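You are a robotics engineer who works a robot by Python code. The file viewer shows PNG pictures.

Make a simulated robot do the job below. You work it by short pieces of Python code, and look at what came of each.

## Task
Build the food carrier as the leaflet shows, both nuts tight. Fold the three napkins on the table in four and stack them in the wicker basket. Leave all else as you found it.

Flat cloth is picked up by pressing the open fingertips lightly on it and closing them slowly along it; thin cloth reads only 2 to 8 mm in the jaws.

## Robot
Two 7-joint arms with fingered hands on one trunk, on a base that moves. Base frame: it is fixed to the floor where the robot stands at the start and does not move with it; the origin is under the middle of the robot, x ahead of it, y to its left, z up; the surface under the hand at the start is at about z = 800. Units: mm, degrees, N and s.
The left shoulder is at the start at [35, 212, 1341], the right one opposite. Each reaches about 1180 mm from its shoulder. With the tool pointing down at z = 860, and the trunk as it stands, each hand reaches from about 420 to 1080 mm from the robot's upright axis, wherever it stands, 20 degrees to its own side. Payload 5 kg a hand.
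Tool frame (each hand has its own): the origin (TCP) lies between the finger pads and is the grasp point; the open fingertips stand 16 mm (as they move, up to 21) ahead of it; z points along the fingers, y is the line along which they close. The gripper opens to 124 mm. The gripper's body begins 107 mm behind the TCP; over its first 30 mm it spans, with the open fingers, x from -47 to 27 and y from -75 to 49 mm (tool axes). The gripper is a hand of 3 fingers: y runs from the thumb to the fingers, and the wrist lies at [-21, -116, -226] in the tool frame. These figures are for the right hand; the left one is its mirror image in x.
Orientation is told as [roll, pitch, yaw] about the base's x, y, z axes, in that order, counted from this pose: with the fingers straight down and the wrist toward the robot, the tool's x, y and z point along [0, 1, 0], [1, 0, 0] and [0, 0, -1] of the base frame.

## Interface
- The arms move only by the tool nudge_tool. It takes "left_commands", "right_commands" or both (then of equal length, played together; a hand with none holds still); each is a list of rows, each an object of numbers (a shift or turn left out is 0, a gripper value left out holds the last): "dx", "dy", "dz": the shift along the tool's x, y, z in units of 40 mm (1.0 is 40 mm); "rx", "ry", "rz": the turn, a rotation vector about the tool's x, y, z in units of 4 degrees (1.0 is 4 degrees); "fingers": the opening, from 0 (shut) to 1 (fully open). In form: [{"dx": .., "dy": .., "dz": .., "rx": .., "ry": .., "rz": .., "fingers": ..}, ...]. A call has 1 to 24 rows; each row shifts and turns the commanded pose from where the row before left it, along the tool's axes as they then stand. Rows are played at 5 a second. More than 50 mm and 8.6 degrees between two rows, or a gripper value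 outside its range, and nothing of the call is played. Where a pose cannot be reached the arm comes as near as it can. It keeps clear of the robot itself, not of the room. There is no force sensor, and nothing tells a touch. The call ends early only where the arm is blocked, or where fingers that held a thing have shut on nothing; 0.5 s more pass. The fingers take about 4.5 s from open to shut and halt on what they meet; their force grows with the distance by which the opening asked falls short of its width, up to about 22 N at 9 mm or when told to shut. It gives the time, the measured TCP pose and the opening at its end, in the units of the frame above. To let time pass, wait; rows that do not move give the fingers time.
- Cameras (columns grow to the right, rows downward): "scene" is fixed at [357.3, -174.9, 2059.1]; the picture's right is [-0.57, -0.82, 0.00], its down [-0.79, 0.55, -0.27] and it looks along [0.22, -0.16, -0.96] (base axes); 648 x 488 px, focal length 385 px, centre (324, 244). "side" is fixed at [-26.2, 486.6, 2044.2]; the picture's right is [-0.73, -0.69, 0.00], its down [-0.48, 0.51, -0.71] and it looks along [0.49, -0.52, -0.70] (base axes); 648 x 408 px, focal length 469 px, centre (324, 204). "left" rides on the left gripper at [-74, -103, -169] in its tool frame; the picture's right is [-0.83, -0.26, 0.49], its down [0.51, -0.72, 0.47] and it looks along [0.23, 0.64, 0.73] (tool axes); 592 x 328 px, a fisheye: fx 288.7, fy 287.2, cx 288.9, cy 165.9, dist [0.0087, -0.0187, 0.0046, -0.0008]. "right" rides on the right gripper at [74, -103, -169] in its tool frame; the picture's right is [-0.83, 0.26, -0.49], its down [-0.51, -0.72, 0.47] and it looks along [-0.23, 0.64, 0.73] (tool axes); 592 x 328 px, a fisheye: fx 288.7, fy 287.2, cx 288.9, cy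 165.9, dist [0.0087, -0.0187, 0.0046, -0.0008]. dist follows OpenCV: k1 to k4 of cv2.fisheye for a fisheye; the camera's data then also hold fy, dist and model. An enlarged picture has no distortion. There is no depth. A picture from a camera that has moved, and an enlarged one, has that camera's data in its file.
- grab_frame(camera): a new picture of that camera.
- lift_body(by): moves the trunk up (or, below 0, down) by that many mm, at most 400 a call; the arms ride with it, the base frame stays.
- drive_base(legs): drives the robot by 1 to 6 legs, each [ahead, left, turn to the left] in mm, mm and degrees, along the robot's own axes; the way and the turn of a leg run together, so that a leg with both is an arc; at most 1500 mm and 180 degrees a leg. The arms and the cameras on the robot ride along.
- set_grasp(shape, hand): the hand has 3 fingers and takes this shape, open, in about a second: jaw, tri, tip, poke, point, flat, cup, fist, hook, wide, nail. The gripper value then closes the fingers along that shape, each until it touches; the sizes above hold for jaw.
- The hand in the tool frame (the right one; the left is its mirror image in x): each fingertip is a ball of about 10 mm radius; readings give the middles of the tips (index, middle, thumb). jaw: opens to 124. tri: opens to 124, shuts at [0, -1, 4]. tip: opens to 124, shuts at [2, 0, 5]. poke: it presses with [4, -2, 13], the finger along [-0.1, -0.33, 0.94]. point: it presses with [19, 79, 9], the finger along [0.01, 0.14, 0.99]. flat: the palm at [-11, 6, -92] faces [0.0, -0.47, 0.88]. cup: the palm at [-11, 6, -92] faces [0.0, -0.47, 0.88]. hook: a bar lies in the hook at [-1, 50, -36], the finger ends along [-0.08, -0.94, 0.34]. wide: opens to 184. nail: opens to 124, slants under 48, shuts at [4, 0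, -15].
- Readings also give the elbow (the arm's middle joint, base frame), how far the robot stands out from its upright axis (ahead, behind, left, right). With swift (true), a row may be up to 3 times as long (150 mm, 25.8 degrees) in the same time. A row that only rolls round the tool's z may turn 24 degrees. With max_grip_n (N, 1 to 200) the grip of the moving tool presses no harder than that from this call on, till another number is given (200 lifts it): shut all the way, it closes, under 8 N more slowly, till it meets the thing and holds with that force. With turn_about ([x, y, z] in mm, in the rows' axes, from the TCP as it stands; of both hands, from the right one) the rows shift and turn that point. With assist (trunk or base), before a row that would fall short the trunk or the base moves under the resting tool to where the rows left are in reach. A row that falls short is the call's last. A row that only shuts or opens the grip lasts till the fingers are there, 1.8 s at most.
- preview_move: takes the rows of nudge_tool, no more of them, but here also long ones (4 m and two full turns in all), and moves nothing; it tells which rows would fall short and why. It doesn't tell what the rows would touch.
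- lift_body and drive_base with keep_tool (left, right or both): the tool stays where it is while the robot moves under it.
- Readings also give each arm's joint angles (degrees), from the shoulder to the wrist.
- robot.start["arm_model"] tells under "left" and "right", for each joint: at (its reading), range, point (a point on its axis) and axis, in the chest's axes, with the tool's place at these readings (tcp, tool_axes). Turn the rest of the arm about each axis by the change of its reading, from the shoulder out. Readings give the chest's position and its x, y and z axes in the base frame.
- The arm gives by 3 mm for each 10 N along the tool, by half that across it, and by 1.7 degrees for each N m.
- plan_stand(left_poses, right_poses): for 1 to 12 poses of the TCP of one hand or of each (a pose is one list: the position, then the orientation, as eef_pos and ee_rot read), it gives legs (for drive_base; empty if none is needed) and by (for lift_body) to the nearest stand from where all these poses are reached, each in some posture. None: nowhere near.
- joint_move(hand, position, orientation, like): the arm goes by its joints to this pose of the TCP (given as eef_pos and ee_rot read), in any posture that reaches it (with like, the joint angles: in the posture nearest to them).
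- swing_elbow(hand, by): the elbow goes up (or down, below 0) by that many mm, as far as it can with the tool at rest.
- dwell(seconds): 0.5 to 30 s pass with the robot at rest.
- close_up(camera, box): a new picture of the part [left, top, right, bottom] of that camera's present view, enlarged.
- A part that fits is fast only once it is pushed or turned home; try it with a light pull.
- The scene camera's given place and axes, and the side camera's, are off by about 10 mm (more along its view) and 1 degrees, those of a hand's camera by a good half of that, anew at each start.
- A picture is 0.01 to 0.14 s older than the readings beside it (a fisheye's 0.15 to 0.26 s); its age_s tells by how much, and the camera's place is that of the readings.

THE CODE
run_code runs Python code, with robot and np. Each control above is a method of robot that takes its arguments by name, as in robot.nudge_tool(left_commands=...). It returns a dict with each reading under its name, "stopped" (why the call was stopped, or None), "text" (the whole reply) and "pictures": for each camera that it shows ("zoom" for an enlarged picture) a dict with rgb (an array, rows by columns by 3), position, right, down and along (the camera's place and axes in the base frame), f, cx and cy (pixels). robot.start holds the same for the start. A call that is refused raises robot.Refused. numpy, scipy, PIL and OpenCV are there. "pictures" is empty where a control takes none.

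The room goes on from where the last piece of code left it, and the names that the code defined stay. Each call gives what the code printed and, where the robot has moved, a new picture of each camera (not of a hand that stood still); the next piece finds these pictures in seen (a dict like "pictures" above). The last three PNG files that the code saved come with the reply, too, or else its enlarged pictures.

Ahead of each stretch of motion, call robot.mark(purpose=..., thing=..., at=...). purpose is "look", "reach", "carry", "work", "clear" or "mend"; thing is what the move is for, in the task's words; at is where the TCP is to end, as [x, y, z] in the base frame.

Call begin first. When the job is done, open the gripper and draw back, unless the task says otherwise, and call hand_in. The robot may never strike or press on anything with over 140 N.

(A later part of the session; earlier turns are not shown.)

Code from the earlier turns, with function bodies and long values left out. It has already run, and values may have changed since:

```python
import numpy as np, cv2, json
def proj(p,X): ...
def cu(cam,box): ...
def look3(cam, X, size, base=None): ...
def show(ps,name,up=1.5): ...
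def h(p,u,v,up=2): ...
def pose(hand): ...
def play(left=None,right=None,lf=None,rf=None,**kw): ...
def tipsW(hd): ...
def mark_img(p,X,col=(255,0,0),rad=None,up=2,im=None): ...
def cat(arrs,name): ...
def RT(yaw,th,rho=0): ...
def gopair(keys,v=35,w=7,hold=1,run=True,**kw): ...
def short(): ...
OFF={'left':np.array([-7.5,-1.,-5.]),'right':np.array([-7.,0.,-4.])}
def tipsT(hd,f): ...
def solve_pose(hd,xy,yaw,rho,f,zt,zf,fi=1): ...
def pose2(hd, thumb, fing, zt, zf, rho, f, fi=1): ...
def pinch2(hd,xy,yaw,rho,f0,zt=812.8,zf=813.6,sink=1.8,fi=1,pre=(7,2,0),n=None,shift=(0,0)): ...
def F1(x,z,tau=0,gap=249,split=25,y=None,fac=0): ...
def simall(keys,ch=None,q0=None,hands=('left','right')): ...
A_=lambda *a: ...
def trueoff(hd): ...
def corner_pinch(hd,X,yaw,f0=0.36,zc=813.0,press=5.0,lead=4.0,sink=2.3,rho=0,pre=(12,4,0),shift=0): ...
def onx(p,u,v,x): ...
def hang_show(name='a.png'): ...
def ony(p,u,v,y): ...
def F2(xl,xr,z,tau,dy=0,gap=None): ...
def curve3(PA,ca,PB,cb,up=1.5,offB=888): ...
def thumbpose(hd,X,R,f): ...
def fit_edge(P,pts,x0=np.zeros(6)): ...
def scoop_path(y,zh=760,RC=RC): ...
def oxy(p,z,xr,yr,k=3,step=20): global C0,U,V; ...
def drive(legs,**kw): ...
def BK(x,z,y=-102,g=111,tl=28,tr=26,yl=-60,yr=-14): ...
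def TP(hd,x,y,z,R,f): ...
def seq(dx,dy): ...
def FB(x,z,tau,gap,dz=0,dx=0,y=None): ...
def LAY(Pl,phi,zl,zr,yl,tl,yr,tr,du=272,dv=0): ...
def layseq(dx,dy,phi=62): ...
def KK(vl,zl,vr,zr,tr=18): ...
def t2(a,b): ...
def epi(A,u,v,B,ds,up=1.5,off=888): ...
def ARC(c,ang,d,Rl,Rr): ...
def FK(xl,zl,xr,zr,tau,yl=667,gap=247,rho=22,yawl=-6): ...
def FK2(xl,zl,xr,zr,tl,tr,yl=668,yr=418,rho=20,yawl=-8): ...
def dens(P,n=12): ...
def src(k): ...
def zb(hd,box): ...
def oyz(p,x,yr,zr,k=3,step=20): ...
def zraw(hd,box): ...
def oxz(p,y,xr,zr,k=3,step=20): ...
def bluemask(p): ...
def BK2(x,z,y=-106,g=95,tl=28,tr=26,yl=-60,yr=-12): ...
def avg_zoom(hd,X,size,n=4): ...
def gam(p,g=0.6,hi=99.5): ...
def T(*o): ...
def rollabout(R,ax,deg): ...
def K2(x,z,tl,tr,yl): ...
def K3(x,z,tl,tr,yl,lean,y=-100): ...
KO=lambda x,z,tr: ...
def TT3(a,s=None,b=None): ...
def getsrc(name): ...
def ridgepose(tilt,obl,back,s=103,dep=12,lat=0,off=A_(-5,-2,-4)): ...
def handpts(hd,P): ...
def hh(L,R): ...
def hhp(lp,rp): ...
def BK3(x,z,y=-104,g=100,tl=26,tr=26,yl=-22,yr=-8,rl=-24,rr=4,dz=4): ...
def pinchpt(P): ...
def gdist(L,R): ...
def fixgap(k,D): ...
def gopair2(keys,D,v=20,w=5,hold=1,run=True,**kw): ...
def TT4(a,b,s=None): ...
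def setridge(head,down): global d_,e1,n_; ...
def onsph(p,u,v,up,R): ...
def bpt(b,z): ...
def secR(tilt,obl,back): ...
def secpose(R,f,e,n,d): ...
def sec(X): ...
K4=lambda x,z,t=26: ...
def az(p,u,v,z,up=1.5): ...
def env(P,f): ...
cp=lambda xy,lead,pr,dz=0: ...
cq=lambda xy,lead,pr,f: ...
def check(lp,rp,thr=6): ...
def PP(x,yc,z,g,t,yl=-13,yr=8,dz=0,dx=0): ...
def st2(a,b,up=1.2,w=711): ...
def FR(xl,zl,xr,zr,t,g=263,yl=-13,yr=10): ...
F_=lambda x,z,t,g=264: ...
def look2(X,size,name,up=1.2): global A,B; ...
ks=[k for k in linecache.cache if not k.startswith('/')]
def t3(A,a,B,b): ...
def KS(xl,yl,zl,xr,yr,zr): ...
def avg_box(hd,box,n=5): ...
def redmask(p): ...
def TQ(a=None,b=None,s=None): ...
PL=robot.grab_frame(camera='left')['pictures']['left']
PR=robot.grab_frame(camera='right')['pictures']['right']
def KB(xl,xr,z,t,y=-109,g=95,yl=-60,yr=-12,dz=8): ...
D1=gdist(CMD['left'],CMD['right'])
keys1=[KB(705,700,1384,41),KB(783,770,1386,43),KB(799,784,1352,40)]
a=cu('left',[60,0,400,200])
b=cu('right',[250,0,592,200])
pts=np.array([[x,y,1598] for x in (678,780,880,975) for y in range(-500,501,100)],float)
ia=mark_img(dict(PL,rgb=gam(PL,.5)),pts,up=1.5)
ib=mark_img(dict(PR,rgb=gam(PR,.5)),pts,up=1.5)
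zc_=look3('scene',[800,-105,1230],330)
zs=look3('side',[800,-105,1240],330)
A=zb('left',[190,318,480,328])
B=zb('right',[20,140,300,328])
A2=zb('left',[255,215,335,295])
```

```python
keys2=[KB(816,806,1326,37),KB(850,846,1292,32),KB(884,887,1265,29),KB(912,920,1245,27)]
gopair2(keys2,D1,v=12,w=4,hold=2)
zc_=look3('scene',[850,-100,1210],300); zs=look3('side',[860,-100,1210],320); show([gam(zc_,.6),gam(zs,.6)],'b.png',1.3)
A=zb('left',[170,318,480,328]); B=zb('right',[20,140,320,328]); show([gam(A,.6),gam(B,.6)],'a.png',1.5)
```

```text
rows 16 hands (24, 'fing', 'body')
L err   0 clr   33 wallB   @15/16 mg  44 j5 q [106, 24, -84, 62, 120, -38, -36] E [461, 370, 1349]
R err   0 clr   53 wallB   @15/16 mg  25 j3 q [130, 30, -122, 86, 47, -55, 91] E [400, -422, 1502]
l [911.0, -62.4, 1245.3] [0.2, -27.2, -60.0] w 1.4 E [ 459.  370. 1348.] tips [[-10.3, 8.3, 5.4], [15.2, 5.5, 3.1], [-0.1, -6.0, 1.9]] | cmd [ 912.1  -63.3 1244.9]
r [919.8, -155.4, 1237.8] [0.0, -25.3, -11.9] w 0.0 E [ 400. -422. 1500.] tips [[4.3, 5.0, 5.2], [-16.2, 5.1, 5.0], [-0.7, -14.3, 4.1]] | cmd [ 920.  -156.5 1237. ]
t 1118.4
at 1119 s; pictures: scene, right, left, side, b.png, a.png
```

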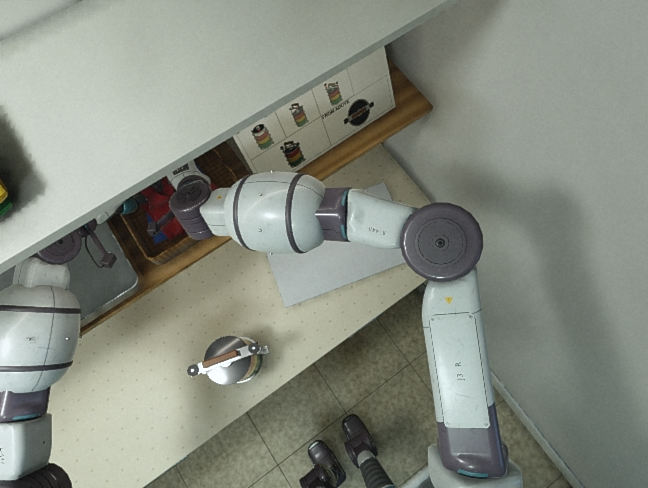

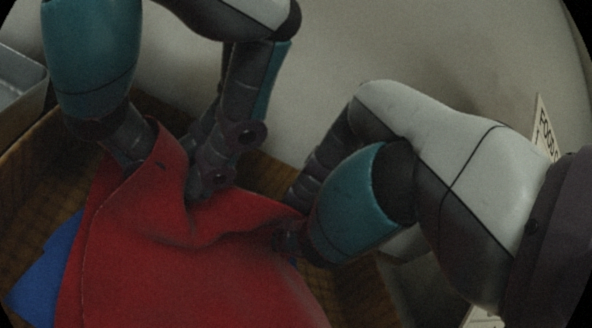

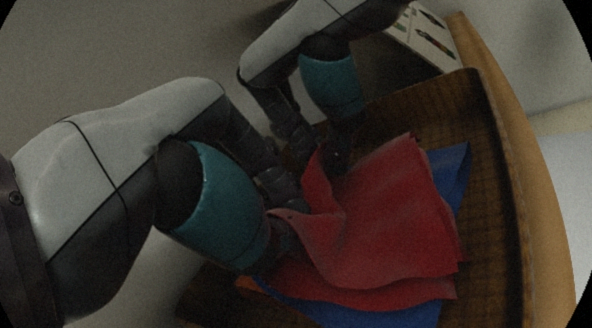

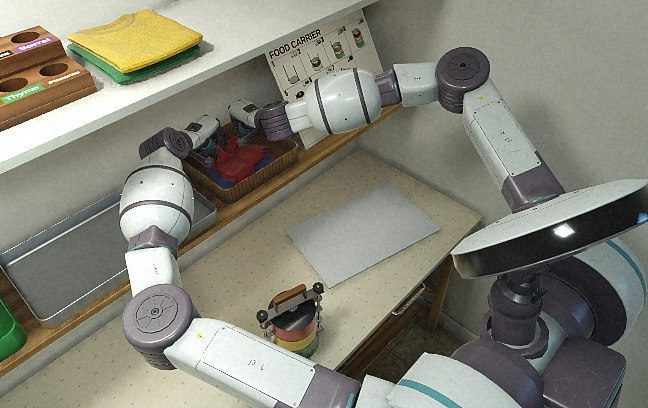

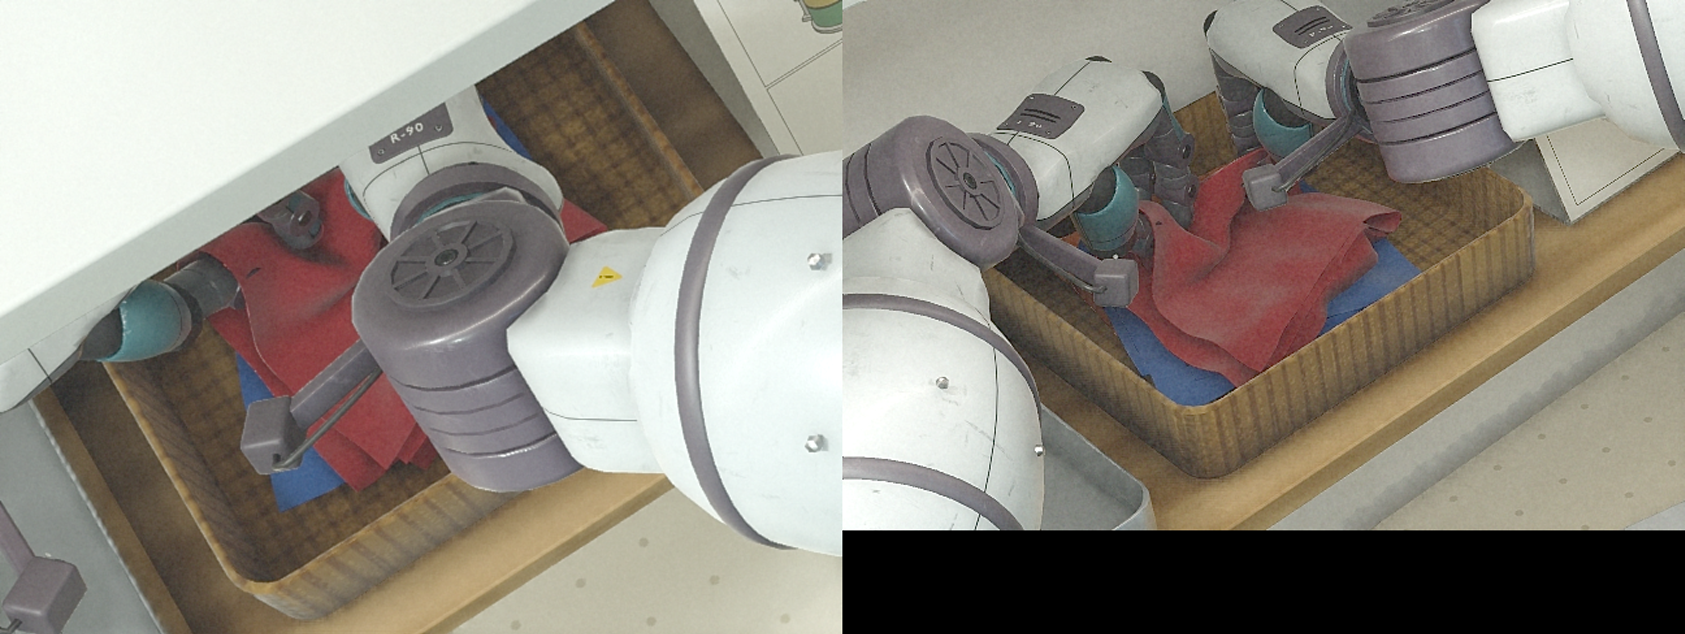

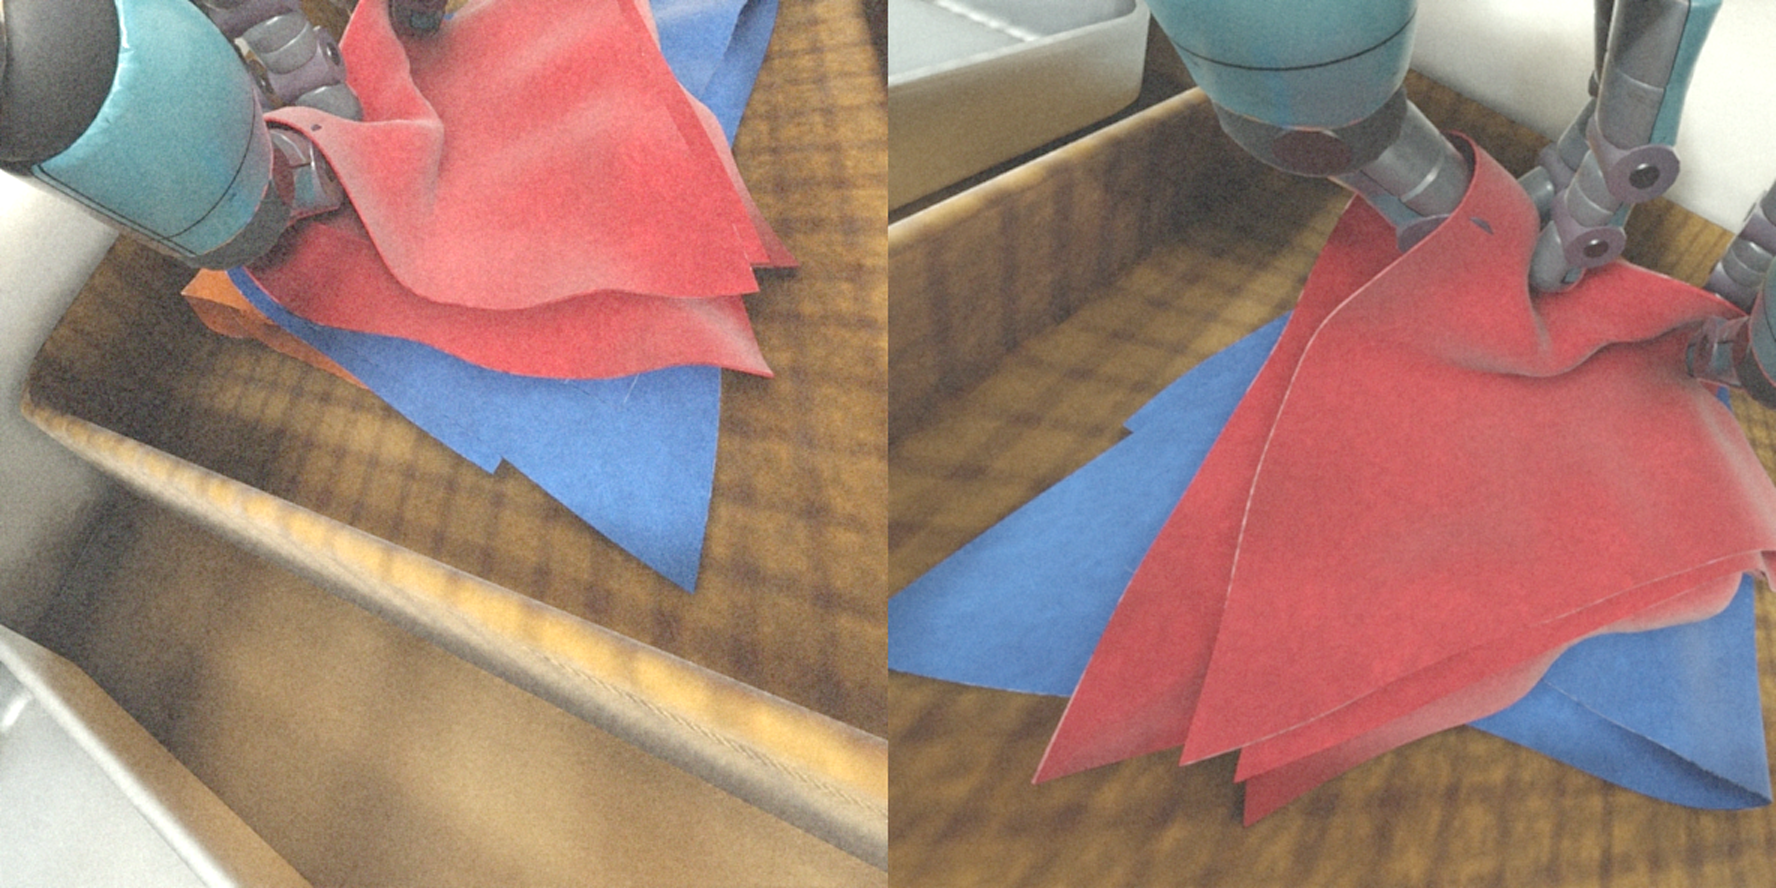

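```python
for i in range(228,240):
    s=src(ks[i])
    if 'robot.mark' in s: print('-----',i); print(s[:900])
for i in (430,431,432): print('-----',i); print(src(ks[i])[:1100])
gp=pose('left')[0]
C=np.array([TQ((772,376),(1033,783)),TQ((758,292),(1181,765)),TQ((752,266),(1235,782)),TQ((797,266),(1245,826))]); print(np.linalg.norm(C[:,None]-C[None],axis=2).round())
print(tipsW('left'),tipsW('right'))
```

```text
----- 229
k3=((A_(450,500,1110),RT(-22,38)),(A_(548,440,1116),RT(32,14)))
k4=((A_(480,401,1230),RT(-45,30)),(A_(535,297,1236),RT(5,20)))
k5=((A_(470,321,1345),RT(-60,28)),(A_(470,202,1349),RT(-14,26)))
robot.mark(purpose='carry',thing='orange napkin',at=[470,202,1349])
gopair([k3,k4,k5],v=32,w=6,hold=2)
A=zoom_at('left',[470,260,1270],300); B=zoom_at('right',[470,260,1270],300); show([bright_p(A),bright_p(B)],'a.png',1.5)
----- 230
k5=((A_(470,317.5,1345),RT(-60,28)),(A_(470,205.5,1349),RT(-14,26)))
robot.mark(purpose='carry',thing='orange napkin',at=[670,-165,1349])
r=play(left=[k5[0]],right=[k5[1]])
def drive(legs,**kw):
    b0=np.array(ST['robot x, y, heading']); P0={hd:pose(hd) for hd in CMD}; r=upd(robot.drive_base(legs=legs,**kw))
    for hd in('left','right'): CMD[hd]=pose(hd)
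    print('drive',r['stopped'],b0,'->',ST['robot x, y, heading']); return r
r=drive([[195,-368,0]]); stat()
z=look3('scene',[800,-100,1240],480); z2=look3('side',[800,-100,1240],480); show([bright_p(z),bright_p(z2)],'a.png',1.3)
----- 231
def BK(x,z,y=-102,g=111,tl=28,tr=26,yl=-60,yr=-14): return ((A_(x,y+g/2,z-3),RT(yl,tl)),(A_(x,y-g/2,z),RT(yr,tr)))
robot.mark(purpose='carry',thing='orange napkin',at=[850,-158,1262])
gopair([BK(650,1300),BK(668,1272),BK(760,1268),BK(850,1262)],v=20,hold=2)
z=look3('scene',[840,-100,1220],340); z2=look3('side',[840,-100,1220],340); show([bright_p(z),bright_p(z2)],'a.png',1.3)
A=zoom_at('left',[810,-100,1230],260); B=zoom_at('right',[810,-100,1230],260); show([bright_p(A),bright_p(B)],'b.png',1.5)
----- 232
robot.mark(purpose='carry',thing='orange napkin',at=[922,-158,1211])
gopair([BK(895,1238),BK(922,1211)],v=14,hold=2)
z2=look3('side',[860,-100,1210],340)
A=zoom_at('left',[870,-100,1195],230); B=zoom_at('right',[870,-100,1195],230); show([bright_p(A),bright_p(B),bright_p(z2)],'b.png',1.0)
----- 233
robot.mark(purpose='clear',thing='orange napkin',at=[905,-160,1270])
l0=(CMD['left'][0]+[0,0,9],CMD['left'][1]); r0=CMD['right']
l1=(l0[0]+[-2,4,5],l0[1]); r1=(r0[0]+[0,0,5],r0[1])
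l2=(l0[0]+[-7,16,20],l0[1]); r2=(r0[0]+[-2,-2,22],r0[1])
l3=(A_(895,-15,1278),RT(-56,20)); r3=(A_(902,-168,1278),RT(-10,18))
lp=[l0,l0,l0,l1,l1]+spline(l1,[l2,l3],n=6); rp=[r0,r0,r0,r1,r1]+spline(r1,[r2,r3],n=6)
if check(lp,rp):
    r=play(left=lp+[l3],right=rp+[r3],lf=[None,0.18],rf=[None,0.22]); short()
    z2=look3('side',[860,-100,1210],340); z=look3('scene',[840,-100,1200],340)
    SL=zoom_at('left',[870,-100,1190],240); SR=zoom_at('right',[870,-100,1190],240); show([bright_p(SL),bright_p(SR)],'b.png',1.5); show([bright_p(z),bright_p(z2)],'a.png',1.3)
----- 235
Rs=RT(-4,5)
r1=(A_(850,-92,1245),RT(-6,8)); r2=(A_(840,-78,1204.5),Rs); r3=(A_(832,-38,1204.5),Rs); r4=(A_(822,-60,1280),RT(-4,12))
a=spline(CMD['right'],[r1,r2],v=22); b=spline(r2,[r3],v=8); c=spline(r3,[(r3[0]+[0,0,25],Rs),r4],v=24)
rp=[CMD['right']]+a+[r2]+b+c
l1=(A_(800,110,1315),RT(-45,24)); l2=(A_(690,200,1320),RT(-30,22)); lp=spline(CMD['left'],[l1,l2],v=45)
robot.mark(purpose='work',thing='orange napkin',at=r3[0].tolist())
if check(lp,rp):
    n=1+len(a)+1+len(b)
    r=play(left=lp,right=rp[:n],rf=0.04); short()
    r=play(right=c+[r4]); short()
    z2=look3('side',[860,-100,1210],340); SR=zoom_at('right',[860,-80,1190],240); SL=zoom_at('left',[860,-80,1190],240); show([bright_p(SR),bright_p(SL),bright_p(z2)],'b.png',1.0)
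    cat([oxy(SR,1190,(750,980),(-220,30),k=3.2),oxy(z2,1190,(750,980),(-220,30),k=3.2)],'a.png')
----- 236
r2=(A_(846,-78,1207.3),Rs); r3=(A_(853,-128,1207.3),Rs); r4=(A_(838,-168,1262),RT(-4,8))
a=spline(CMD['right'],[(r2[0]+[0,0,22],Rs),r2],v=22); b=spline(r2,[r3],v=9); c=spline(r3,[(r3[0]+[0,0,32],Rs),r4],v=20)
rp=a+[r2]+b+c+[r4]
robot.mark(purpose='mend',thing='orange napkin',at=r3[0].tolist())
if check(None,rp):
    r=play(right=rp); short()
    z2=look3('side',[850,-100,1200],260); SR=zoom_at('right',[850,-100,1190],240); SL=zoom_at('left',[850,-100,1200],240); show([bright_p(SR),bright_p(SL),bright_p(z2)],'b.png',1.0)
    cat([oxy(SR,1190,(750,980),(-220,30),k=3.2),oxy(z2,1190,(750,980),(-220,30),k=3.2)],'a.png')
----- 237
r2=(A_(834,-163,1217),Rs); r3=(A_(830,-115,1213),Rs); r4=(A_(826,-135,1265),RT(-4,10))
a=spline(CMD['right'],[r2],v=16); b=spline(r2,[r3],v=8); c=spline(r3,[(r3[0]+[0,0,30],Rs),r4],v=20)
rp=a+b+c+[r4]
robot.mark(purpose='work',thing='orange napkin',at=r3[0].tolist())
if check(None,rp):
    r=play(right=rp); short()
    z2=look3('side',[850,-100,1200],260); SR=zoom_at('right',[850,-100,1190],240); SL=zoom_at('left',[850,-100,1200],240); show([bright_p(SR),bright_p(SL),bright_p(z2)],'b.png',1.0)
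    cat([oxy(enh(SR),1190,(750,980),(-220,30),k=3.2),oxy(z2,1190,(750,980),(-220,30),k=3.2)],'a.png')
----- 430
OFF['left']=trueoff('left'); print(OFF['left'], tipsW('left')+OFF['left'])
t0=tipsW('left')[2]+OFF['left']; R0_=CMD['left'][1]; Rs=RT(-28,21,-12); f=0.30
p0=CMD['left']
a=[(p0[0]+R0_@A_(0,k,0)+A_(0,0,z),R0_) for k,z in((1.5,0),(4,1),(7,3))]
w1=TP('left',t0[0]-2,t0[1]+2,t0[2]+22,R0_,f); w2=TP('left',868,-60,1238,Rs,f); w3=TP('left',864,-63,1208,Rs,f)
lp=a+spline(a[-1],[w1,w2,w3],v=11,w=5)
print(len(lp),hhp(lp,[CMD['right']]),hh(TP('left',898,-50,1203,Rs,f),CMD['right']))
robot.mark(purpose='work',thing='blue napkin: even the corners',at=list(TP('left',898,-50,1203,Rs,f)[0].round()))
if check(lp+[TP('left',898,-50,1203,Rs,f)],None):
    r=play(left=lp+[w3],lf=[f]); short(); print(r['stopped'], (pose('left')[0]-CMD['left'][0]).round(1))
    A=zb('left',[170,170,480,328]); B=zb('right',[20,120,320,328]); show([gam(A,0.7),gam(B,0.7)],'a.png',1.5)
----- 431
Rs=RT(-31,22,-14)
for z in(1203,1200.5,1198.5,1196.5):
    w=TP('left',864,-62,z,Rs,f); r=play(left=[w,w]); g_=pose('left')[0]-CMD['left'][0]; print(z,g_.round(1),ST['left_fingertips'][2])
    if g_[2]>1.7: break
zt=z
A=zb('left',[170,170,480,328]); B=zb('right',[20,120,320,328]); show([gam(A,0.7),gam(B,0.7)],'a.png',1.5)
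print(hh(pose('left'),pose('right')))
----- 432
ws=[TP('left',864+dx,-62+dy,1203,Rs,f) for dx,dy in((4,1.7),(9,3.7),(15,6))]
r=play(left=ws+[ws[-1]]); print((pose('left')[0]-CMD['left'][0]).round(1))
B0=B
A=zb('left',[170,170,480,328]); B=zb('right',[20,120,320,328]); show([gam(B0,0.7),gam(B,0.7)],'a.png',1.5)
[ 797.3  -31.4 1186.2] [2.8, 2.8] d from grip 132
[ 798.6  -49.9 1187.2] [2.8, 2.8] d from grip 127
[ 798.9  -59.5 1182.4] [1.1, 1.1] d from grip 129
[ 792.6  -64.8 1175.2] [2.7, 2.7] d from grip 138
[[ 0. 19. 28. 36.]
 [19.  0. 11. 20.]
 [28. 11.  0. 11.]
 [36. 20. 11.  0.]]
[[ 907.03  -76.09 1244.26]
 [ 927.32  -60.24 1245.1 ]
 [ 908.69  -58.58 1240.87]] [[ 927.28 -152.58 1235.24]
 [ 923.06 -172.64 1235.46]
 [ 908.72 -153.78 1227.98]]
at 1119 s; pictures: none, as the robot has not moved
```

```python
Aw=zb('left',[230,70,540,328]); Bw=zb('right',[0,318,420,328])
cat([oxy(Aw,1200,(750,990),(-240,30),3),oxy(Bw,1200,(750,990),(-240,30),3)],'a.png')
show([gam(Aw,.6),gam(Bw,.6)],'b.png',1.5)
cat([oxy(zs,1203,(750,990),(-240,30),3)],'c.png')
```

```text
at 1119 s; pictures: a.png, b.png, c.png
```

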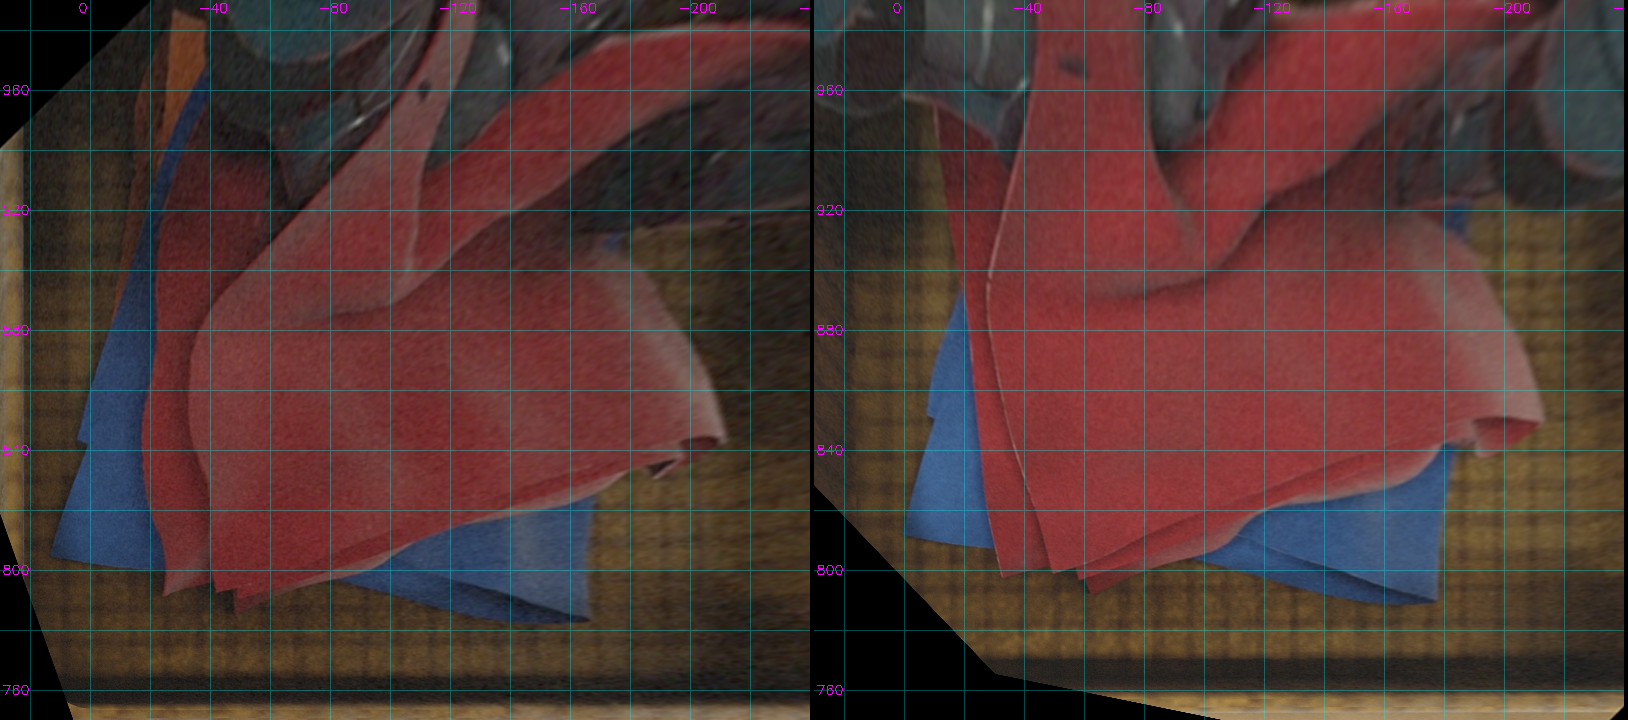

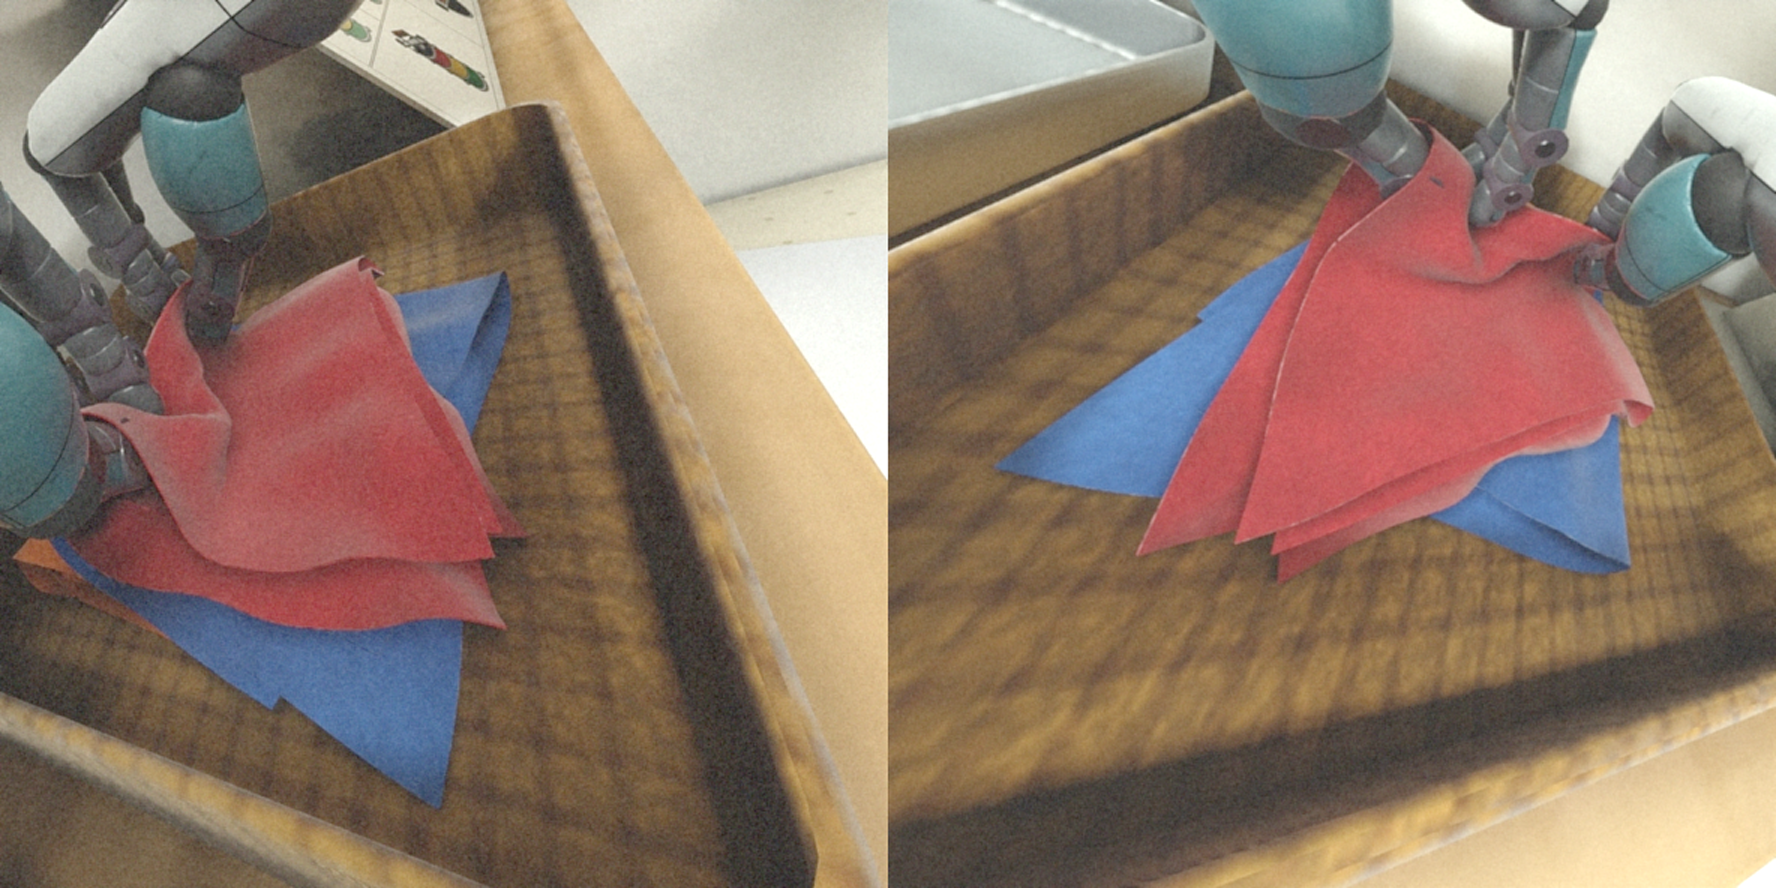

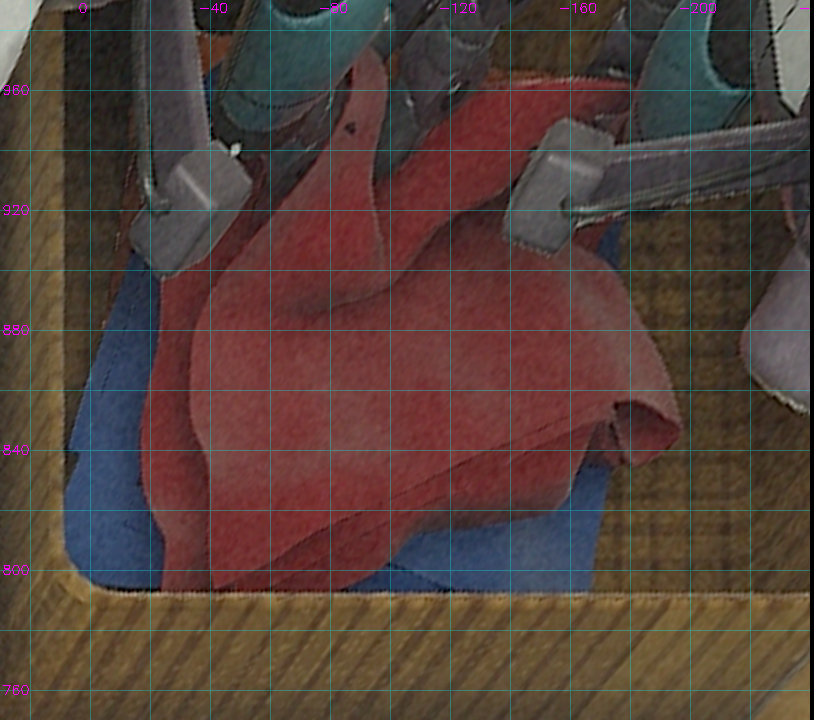

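```python
k1=((A_(910,-63,1242),RT(-60,26)),(A_(912,-156,1230),RT(-12,22)))
k2=((A_(896,-62,1240),RT(-60,26)),(A_(882,-153,1228),RT(-14,20)))
print(gdist(*k1),gdist(*k2),hh(*k1),hh(*k2))
robot.mark(purpose='carry',thing='red napkin: centre it on the stack',at=[882,-153,1228])
gopair([k1,k2],v=7,w=3,hold=2)
Aw=zb('left',[230,70,540,328]); Bw=zb('right',[0,318,420,328])
cat([oxy(Aw,1200,(750,990),(-240,30),3),oxy(Bw,1200,(750,990),(-240,30),3)],'a.png')
show([gam(Aw,.6),gam(Bw,.6)],'b.png',1.5)
```

```text
96.45284700057233 95.70047794883885 (24, 'fing', 'body') (28, 'fing', 'body')
rows 7
L err   0 clr   34 wallB   @0/7 mg  45 j5 q [106, 25, -85, 65, 118, -37, -33] E [455, 382, 1352]
R err   0 clr   54 wallB   @0/7 mg  25 j3 q [131, 31, -121, 90, 52, -59, 90] E [391, -430, 1510]
l [895.6, -61.6, 1240.0] [0.2, -26.1, -60.0] w 1.4 E [ 455.  385. 1355.] tips [[-10.3, 8.3, 5.4], [15.0, 6.7, 3.7], [-0.1, -6.0, 1.9]] | cmd [ 896.  -62. 1240.]
r [882.5, -152.7, 1228.3] [-0.3, -20.1, -13.9] w 0.0 E [ 392. -430. 1510.] tips [[4.3, 5.0, 5.2], [-16.2, 5.1, 5.0], [-0.7, -14.3, 4.1]] | cmd [ 882. -153. 1228.]
t 1120.7
at 1122 s; pictures: scene, right, left, side, a.png, b.png
```

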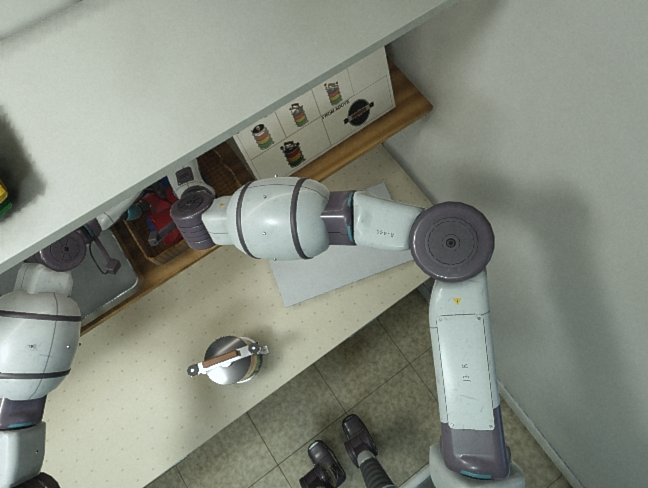

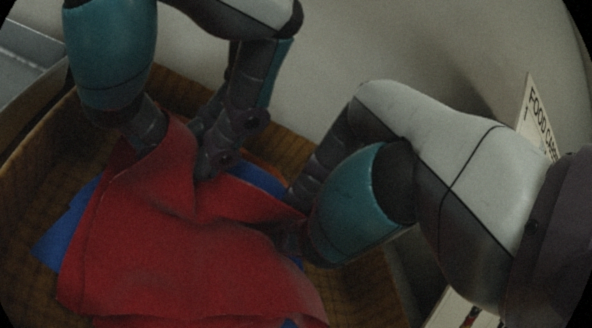

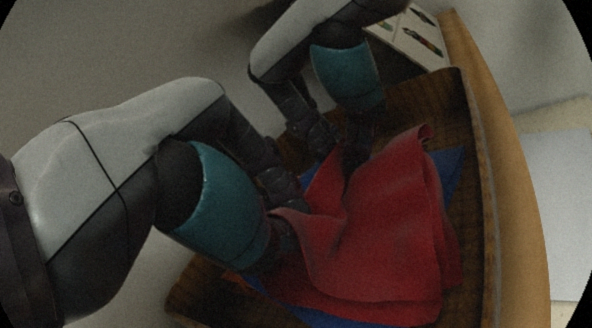

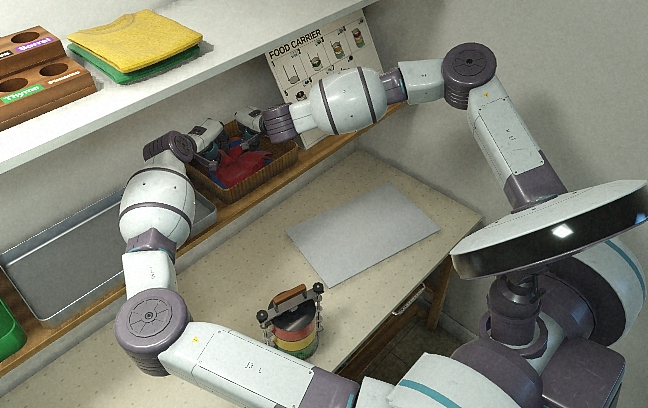

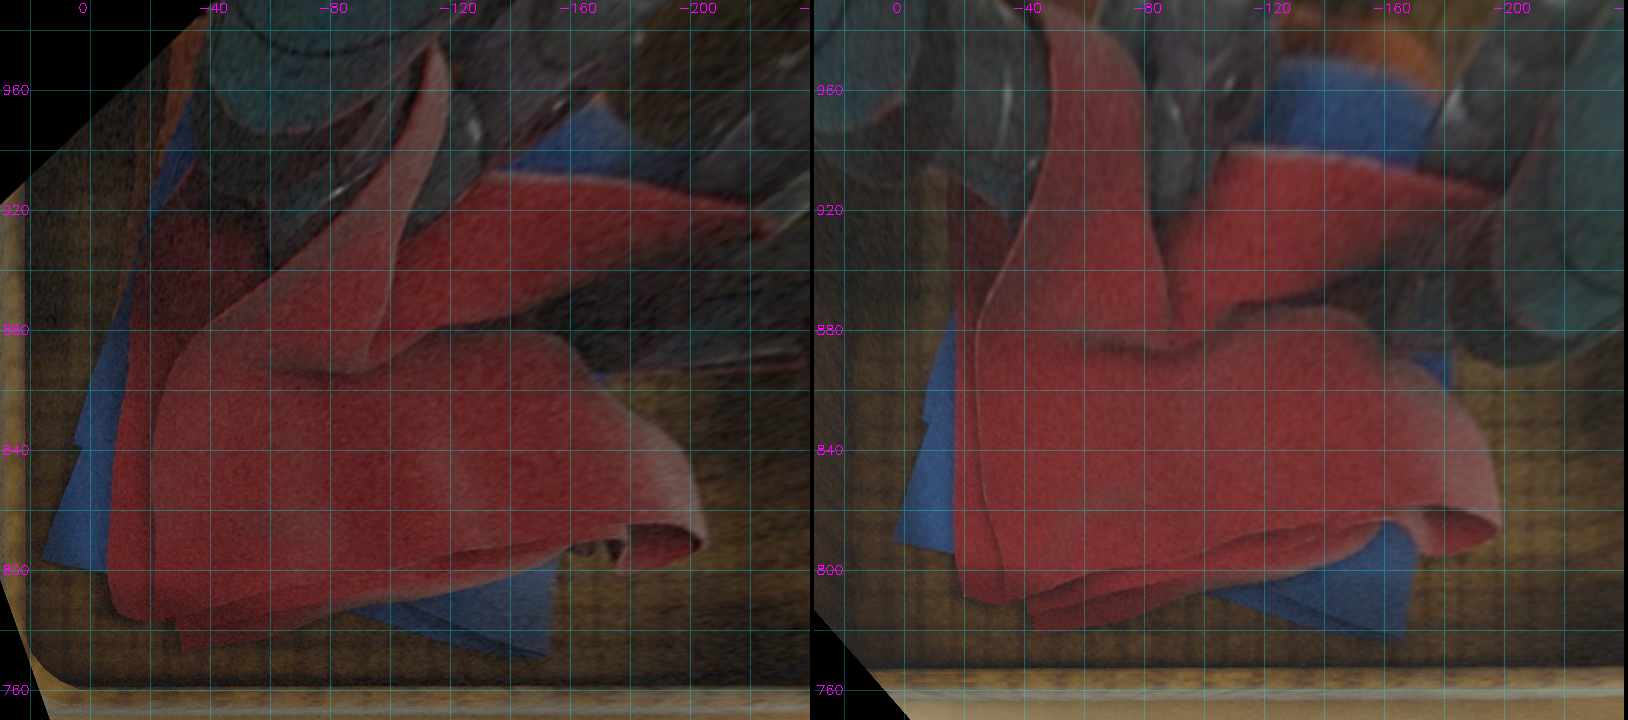

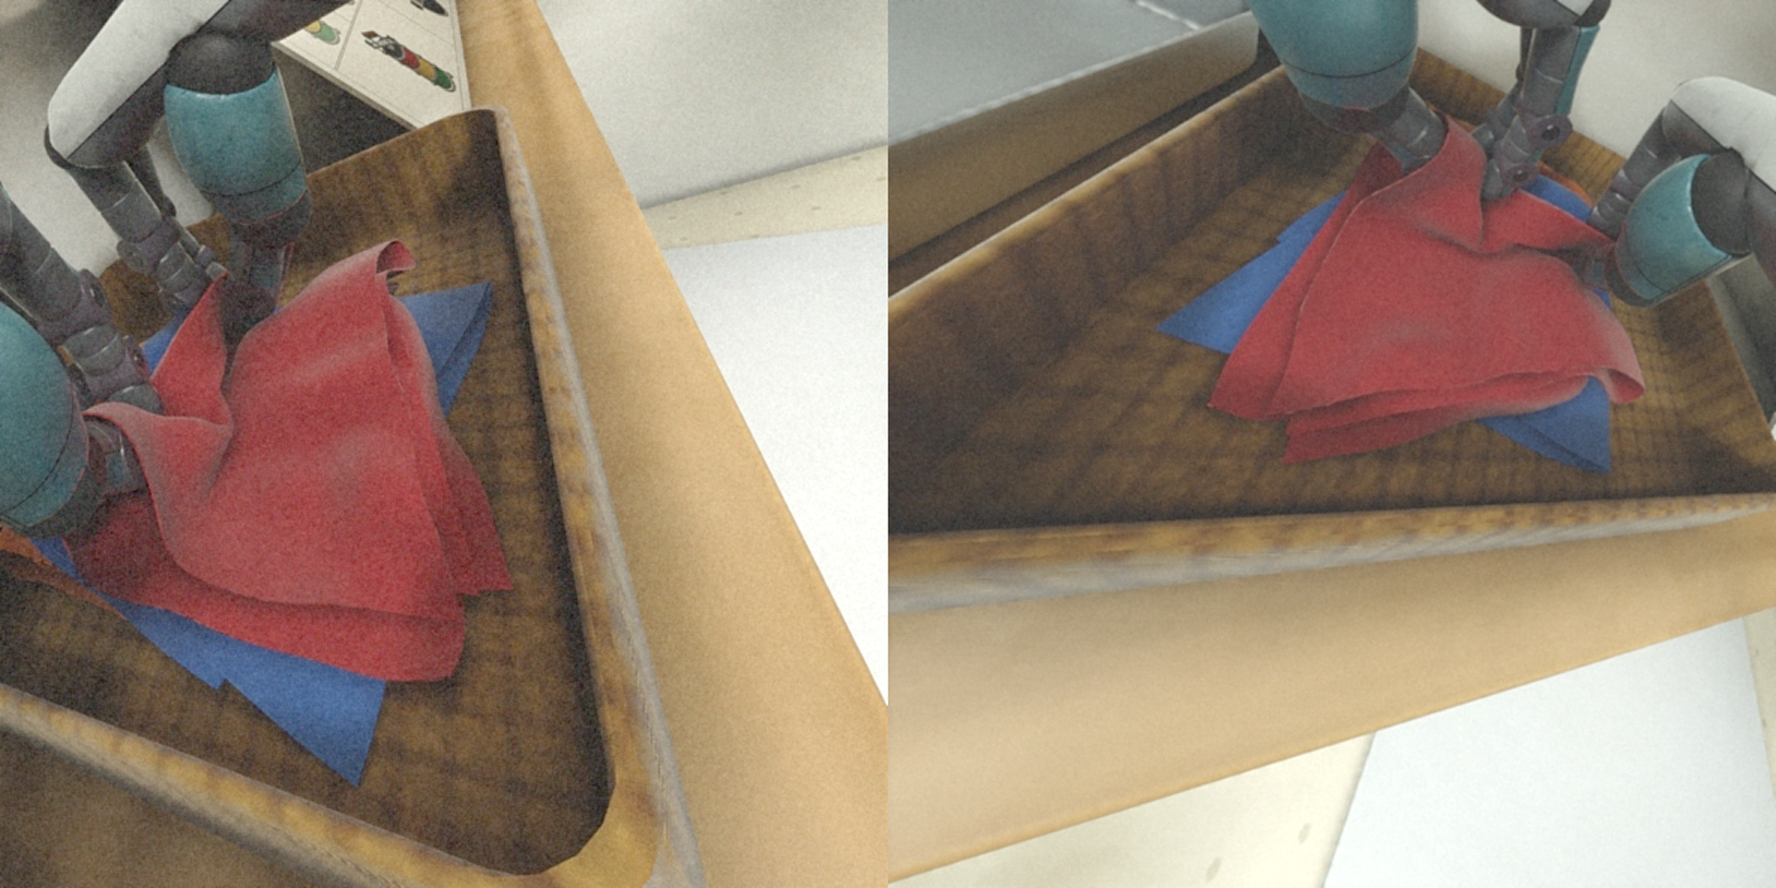

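```python
OFF['left']=A_(-5,-2,-5)
RL=RT(-60,26); RL2=RT(-63,27)
l=[(A_(902,-62,1240),RL),(A_(908,-62,1240),RL)]; lf=[None,None]
for X,f,R_ in(((902,-58,1231),0.06,RL),((905,-55,1231),0.11,RL),((908,-51,1232),0.15,RL),((912,-44,1233),0.19,RL2),((915,-35,1236),0.23,RL2),((916,-25,1240),0.27,RL2),((915,-15,1247),0.30,RL2),((910,-5,1258),0.30,RL2),((902,4,1273),0.30,RL2),((892,10,1288),0.30,RT(-60,27)),((885,13,1296),0.30,RT(-58,27))):
    l.append(TP('left',*X,R_,f)); lf.append(f)
RR=RT(-14,20)
rr=[(A_(*X),RR) for X in((886,-153.5,1229),(890,-154,1230),(892,-154,1231),(894,-154,1233),(896,-154,1235),(900,-155,1238),(907,-155,1241),(916,-156,1246),(925,-157,1252),(930,-158,1261),(925,-161,1277),(910,-165,1291),(902,-167,1297))]
rf=[None,None,0.06,0.11,0.15,0.19,0.22]+[None]*6
print([p[0].round() for p in l]); print([env(p,f or 0)[0].min() for p,f in zip(l,lf)],hhp(l,rr))
robot.mark(purpose='clear',thing='red napkin',at=[902,-167,1297])
if check(l,rr):
    r=play(left=l+[l[-1]],right=rr+[rr[-1]],lf=lf,rf=rf); short(); print(r['stopped'])
    Aw=zb('left',[200,318,560,328]); Bw=zb('right',[20,318,400,328])
    cat([oxy(Aw,1200,(750,990),(-240,30),3),oxy(Bw,1200,(750,990),(-240,30),3)],'a.png')
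    show([gam(Aw,.6),gam(Bw,.6)],'b.png',1.5)
```

```text
[array([ 902.,  -62., 1240.]), array([ 908.,  -62., 1240.]), array([ 913.,  -66., 1246.]), array([ 917.,  -65., 1248.]), array([ 921.,  -63., 1250.]), array([ 925.,  -58., 1252.]), array([ 929.,  -51., 1256.]), array([ 931.,  -43., 1261.]), array([ 931.,  -35., 1269.]), array([ 926.,  -25., 1280.]), array([ 918.,  -16., 1295.]), array([ 909.,   -9., 1310.]), array([ 903.,   -6., 1318.])]
[np.float64(20.0), np.float64(20.0), np.float64(26.0), np.float64(27.0), np.float64(27.0), np.float64(23.0), np.float64(23.0), np.float64(24.0), np.float64(27.0), np.float64(29.0), np.float64(37.0), np.float64(50.0), np.float64(57.0)] (29, 'fing', 'body')
L err   0 clr   12 wallB   @7/13 mg  39 j5 q [111, 29, -84, 65, 120, -42, -32] E [442, 411, 1388]
R err   0 clr   34 wallB   @9/13 mg  25 j3 q [134, 30, -120, 85, 59, -58, 81] E [383, -427, 1534]
l [901.9, -4.5, 1319.2] [-0.1, -27.3, -58.1] w 36.7 E [ 442.  412. 1385.] tips [[-7.8, 28.2, 5.5], [16.6, 28.2, 5.0], [-0.2, -28.9, 4.0]] | cmd [ 902.9   -5.7 1318.2]
r [902.5, -166.4, 1298.0] [-0.3, -20.1, -13.9] w 27.2 E [ 383. -425. 1535.] tips [[8.7, 23.4, 4.7], [-16.4, 22.9, 5.7], [-0.1, -25.5, 3.5]] | cmd [ 902. -167. 1297.]
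t 1126.3
None
at 1126 s; pictures: scene, right, left, side, a.png, b.png
```

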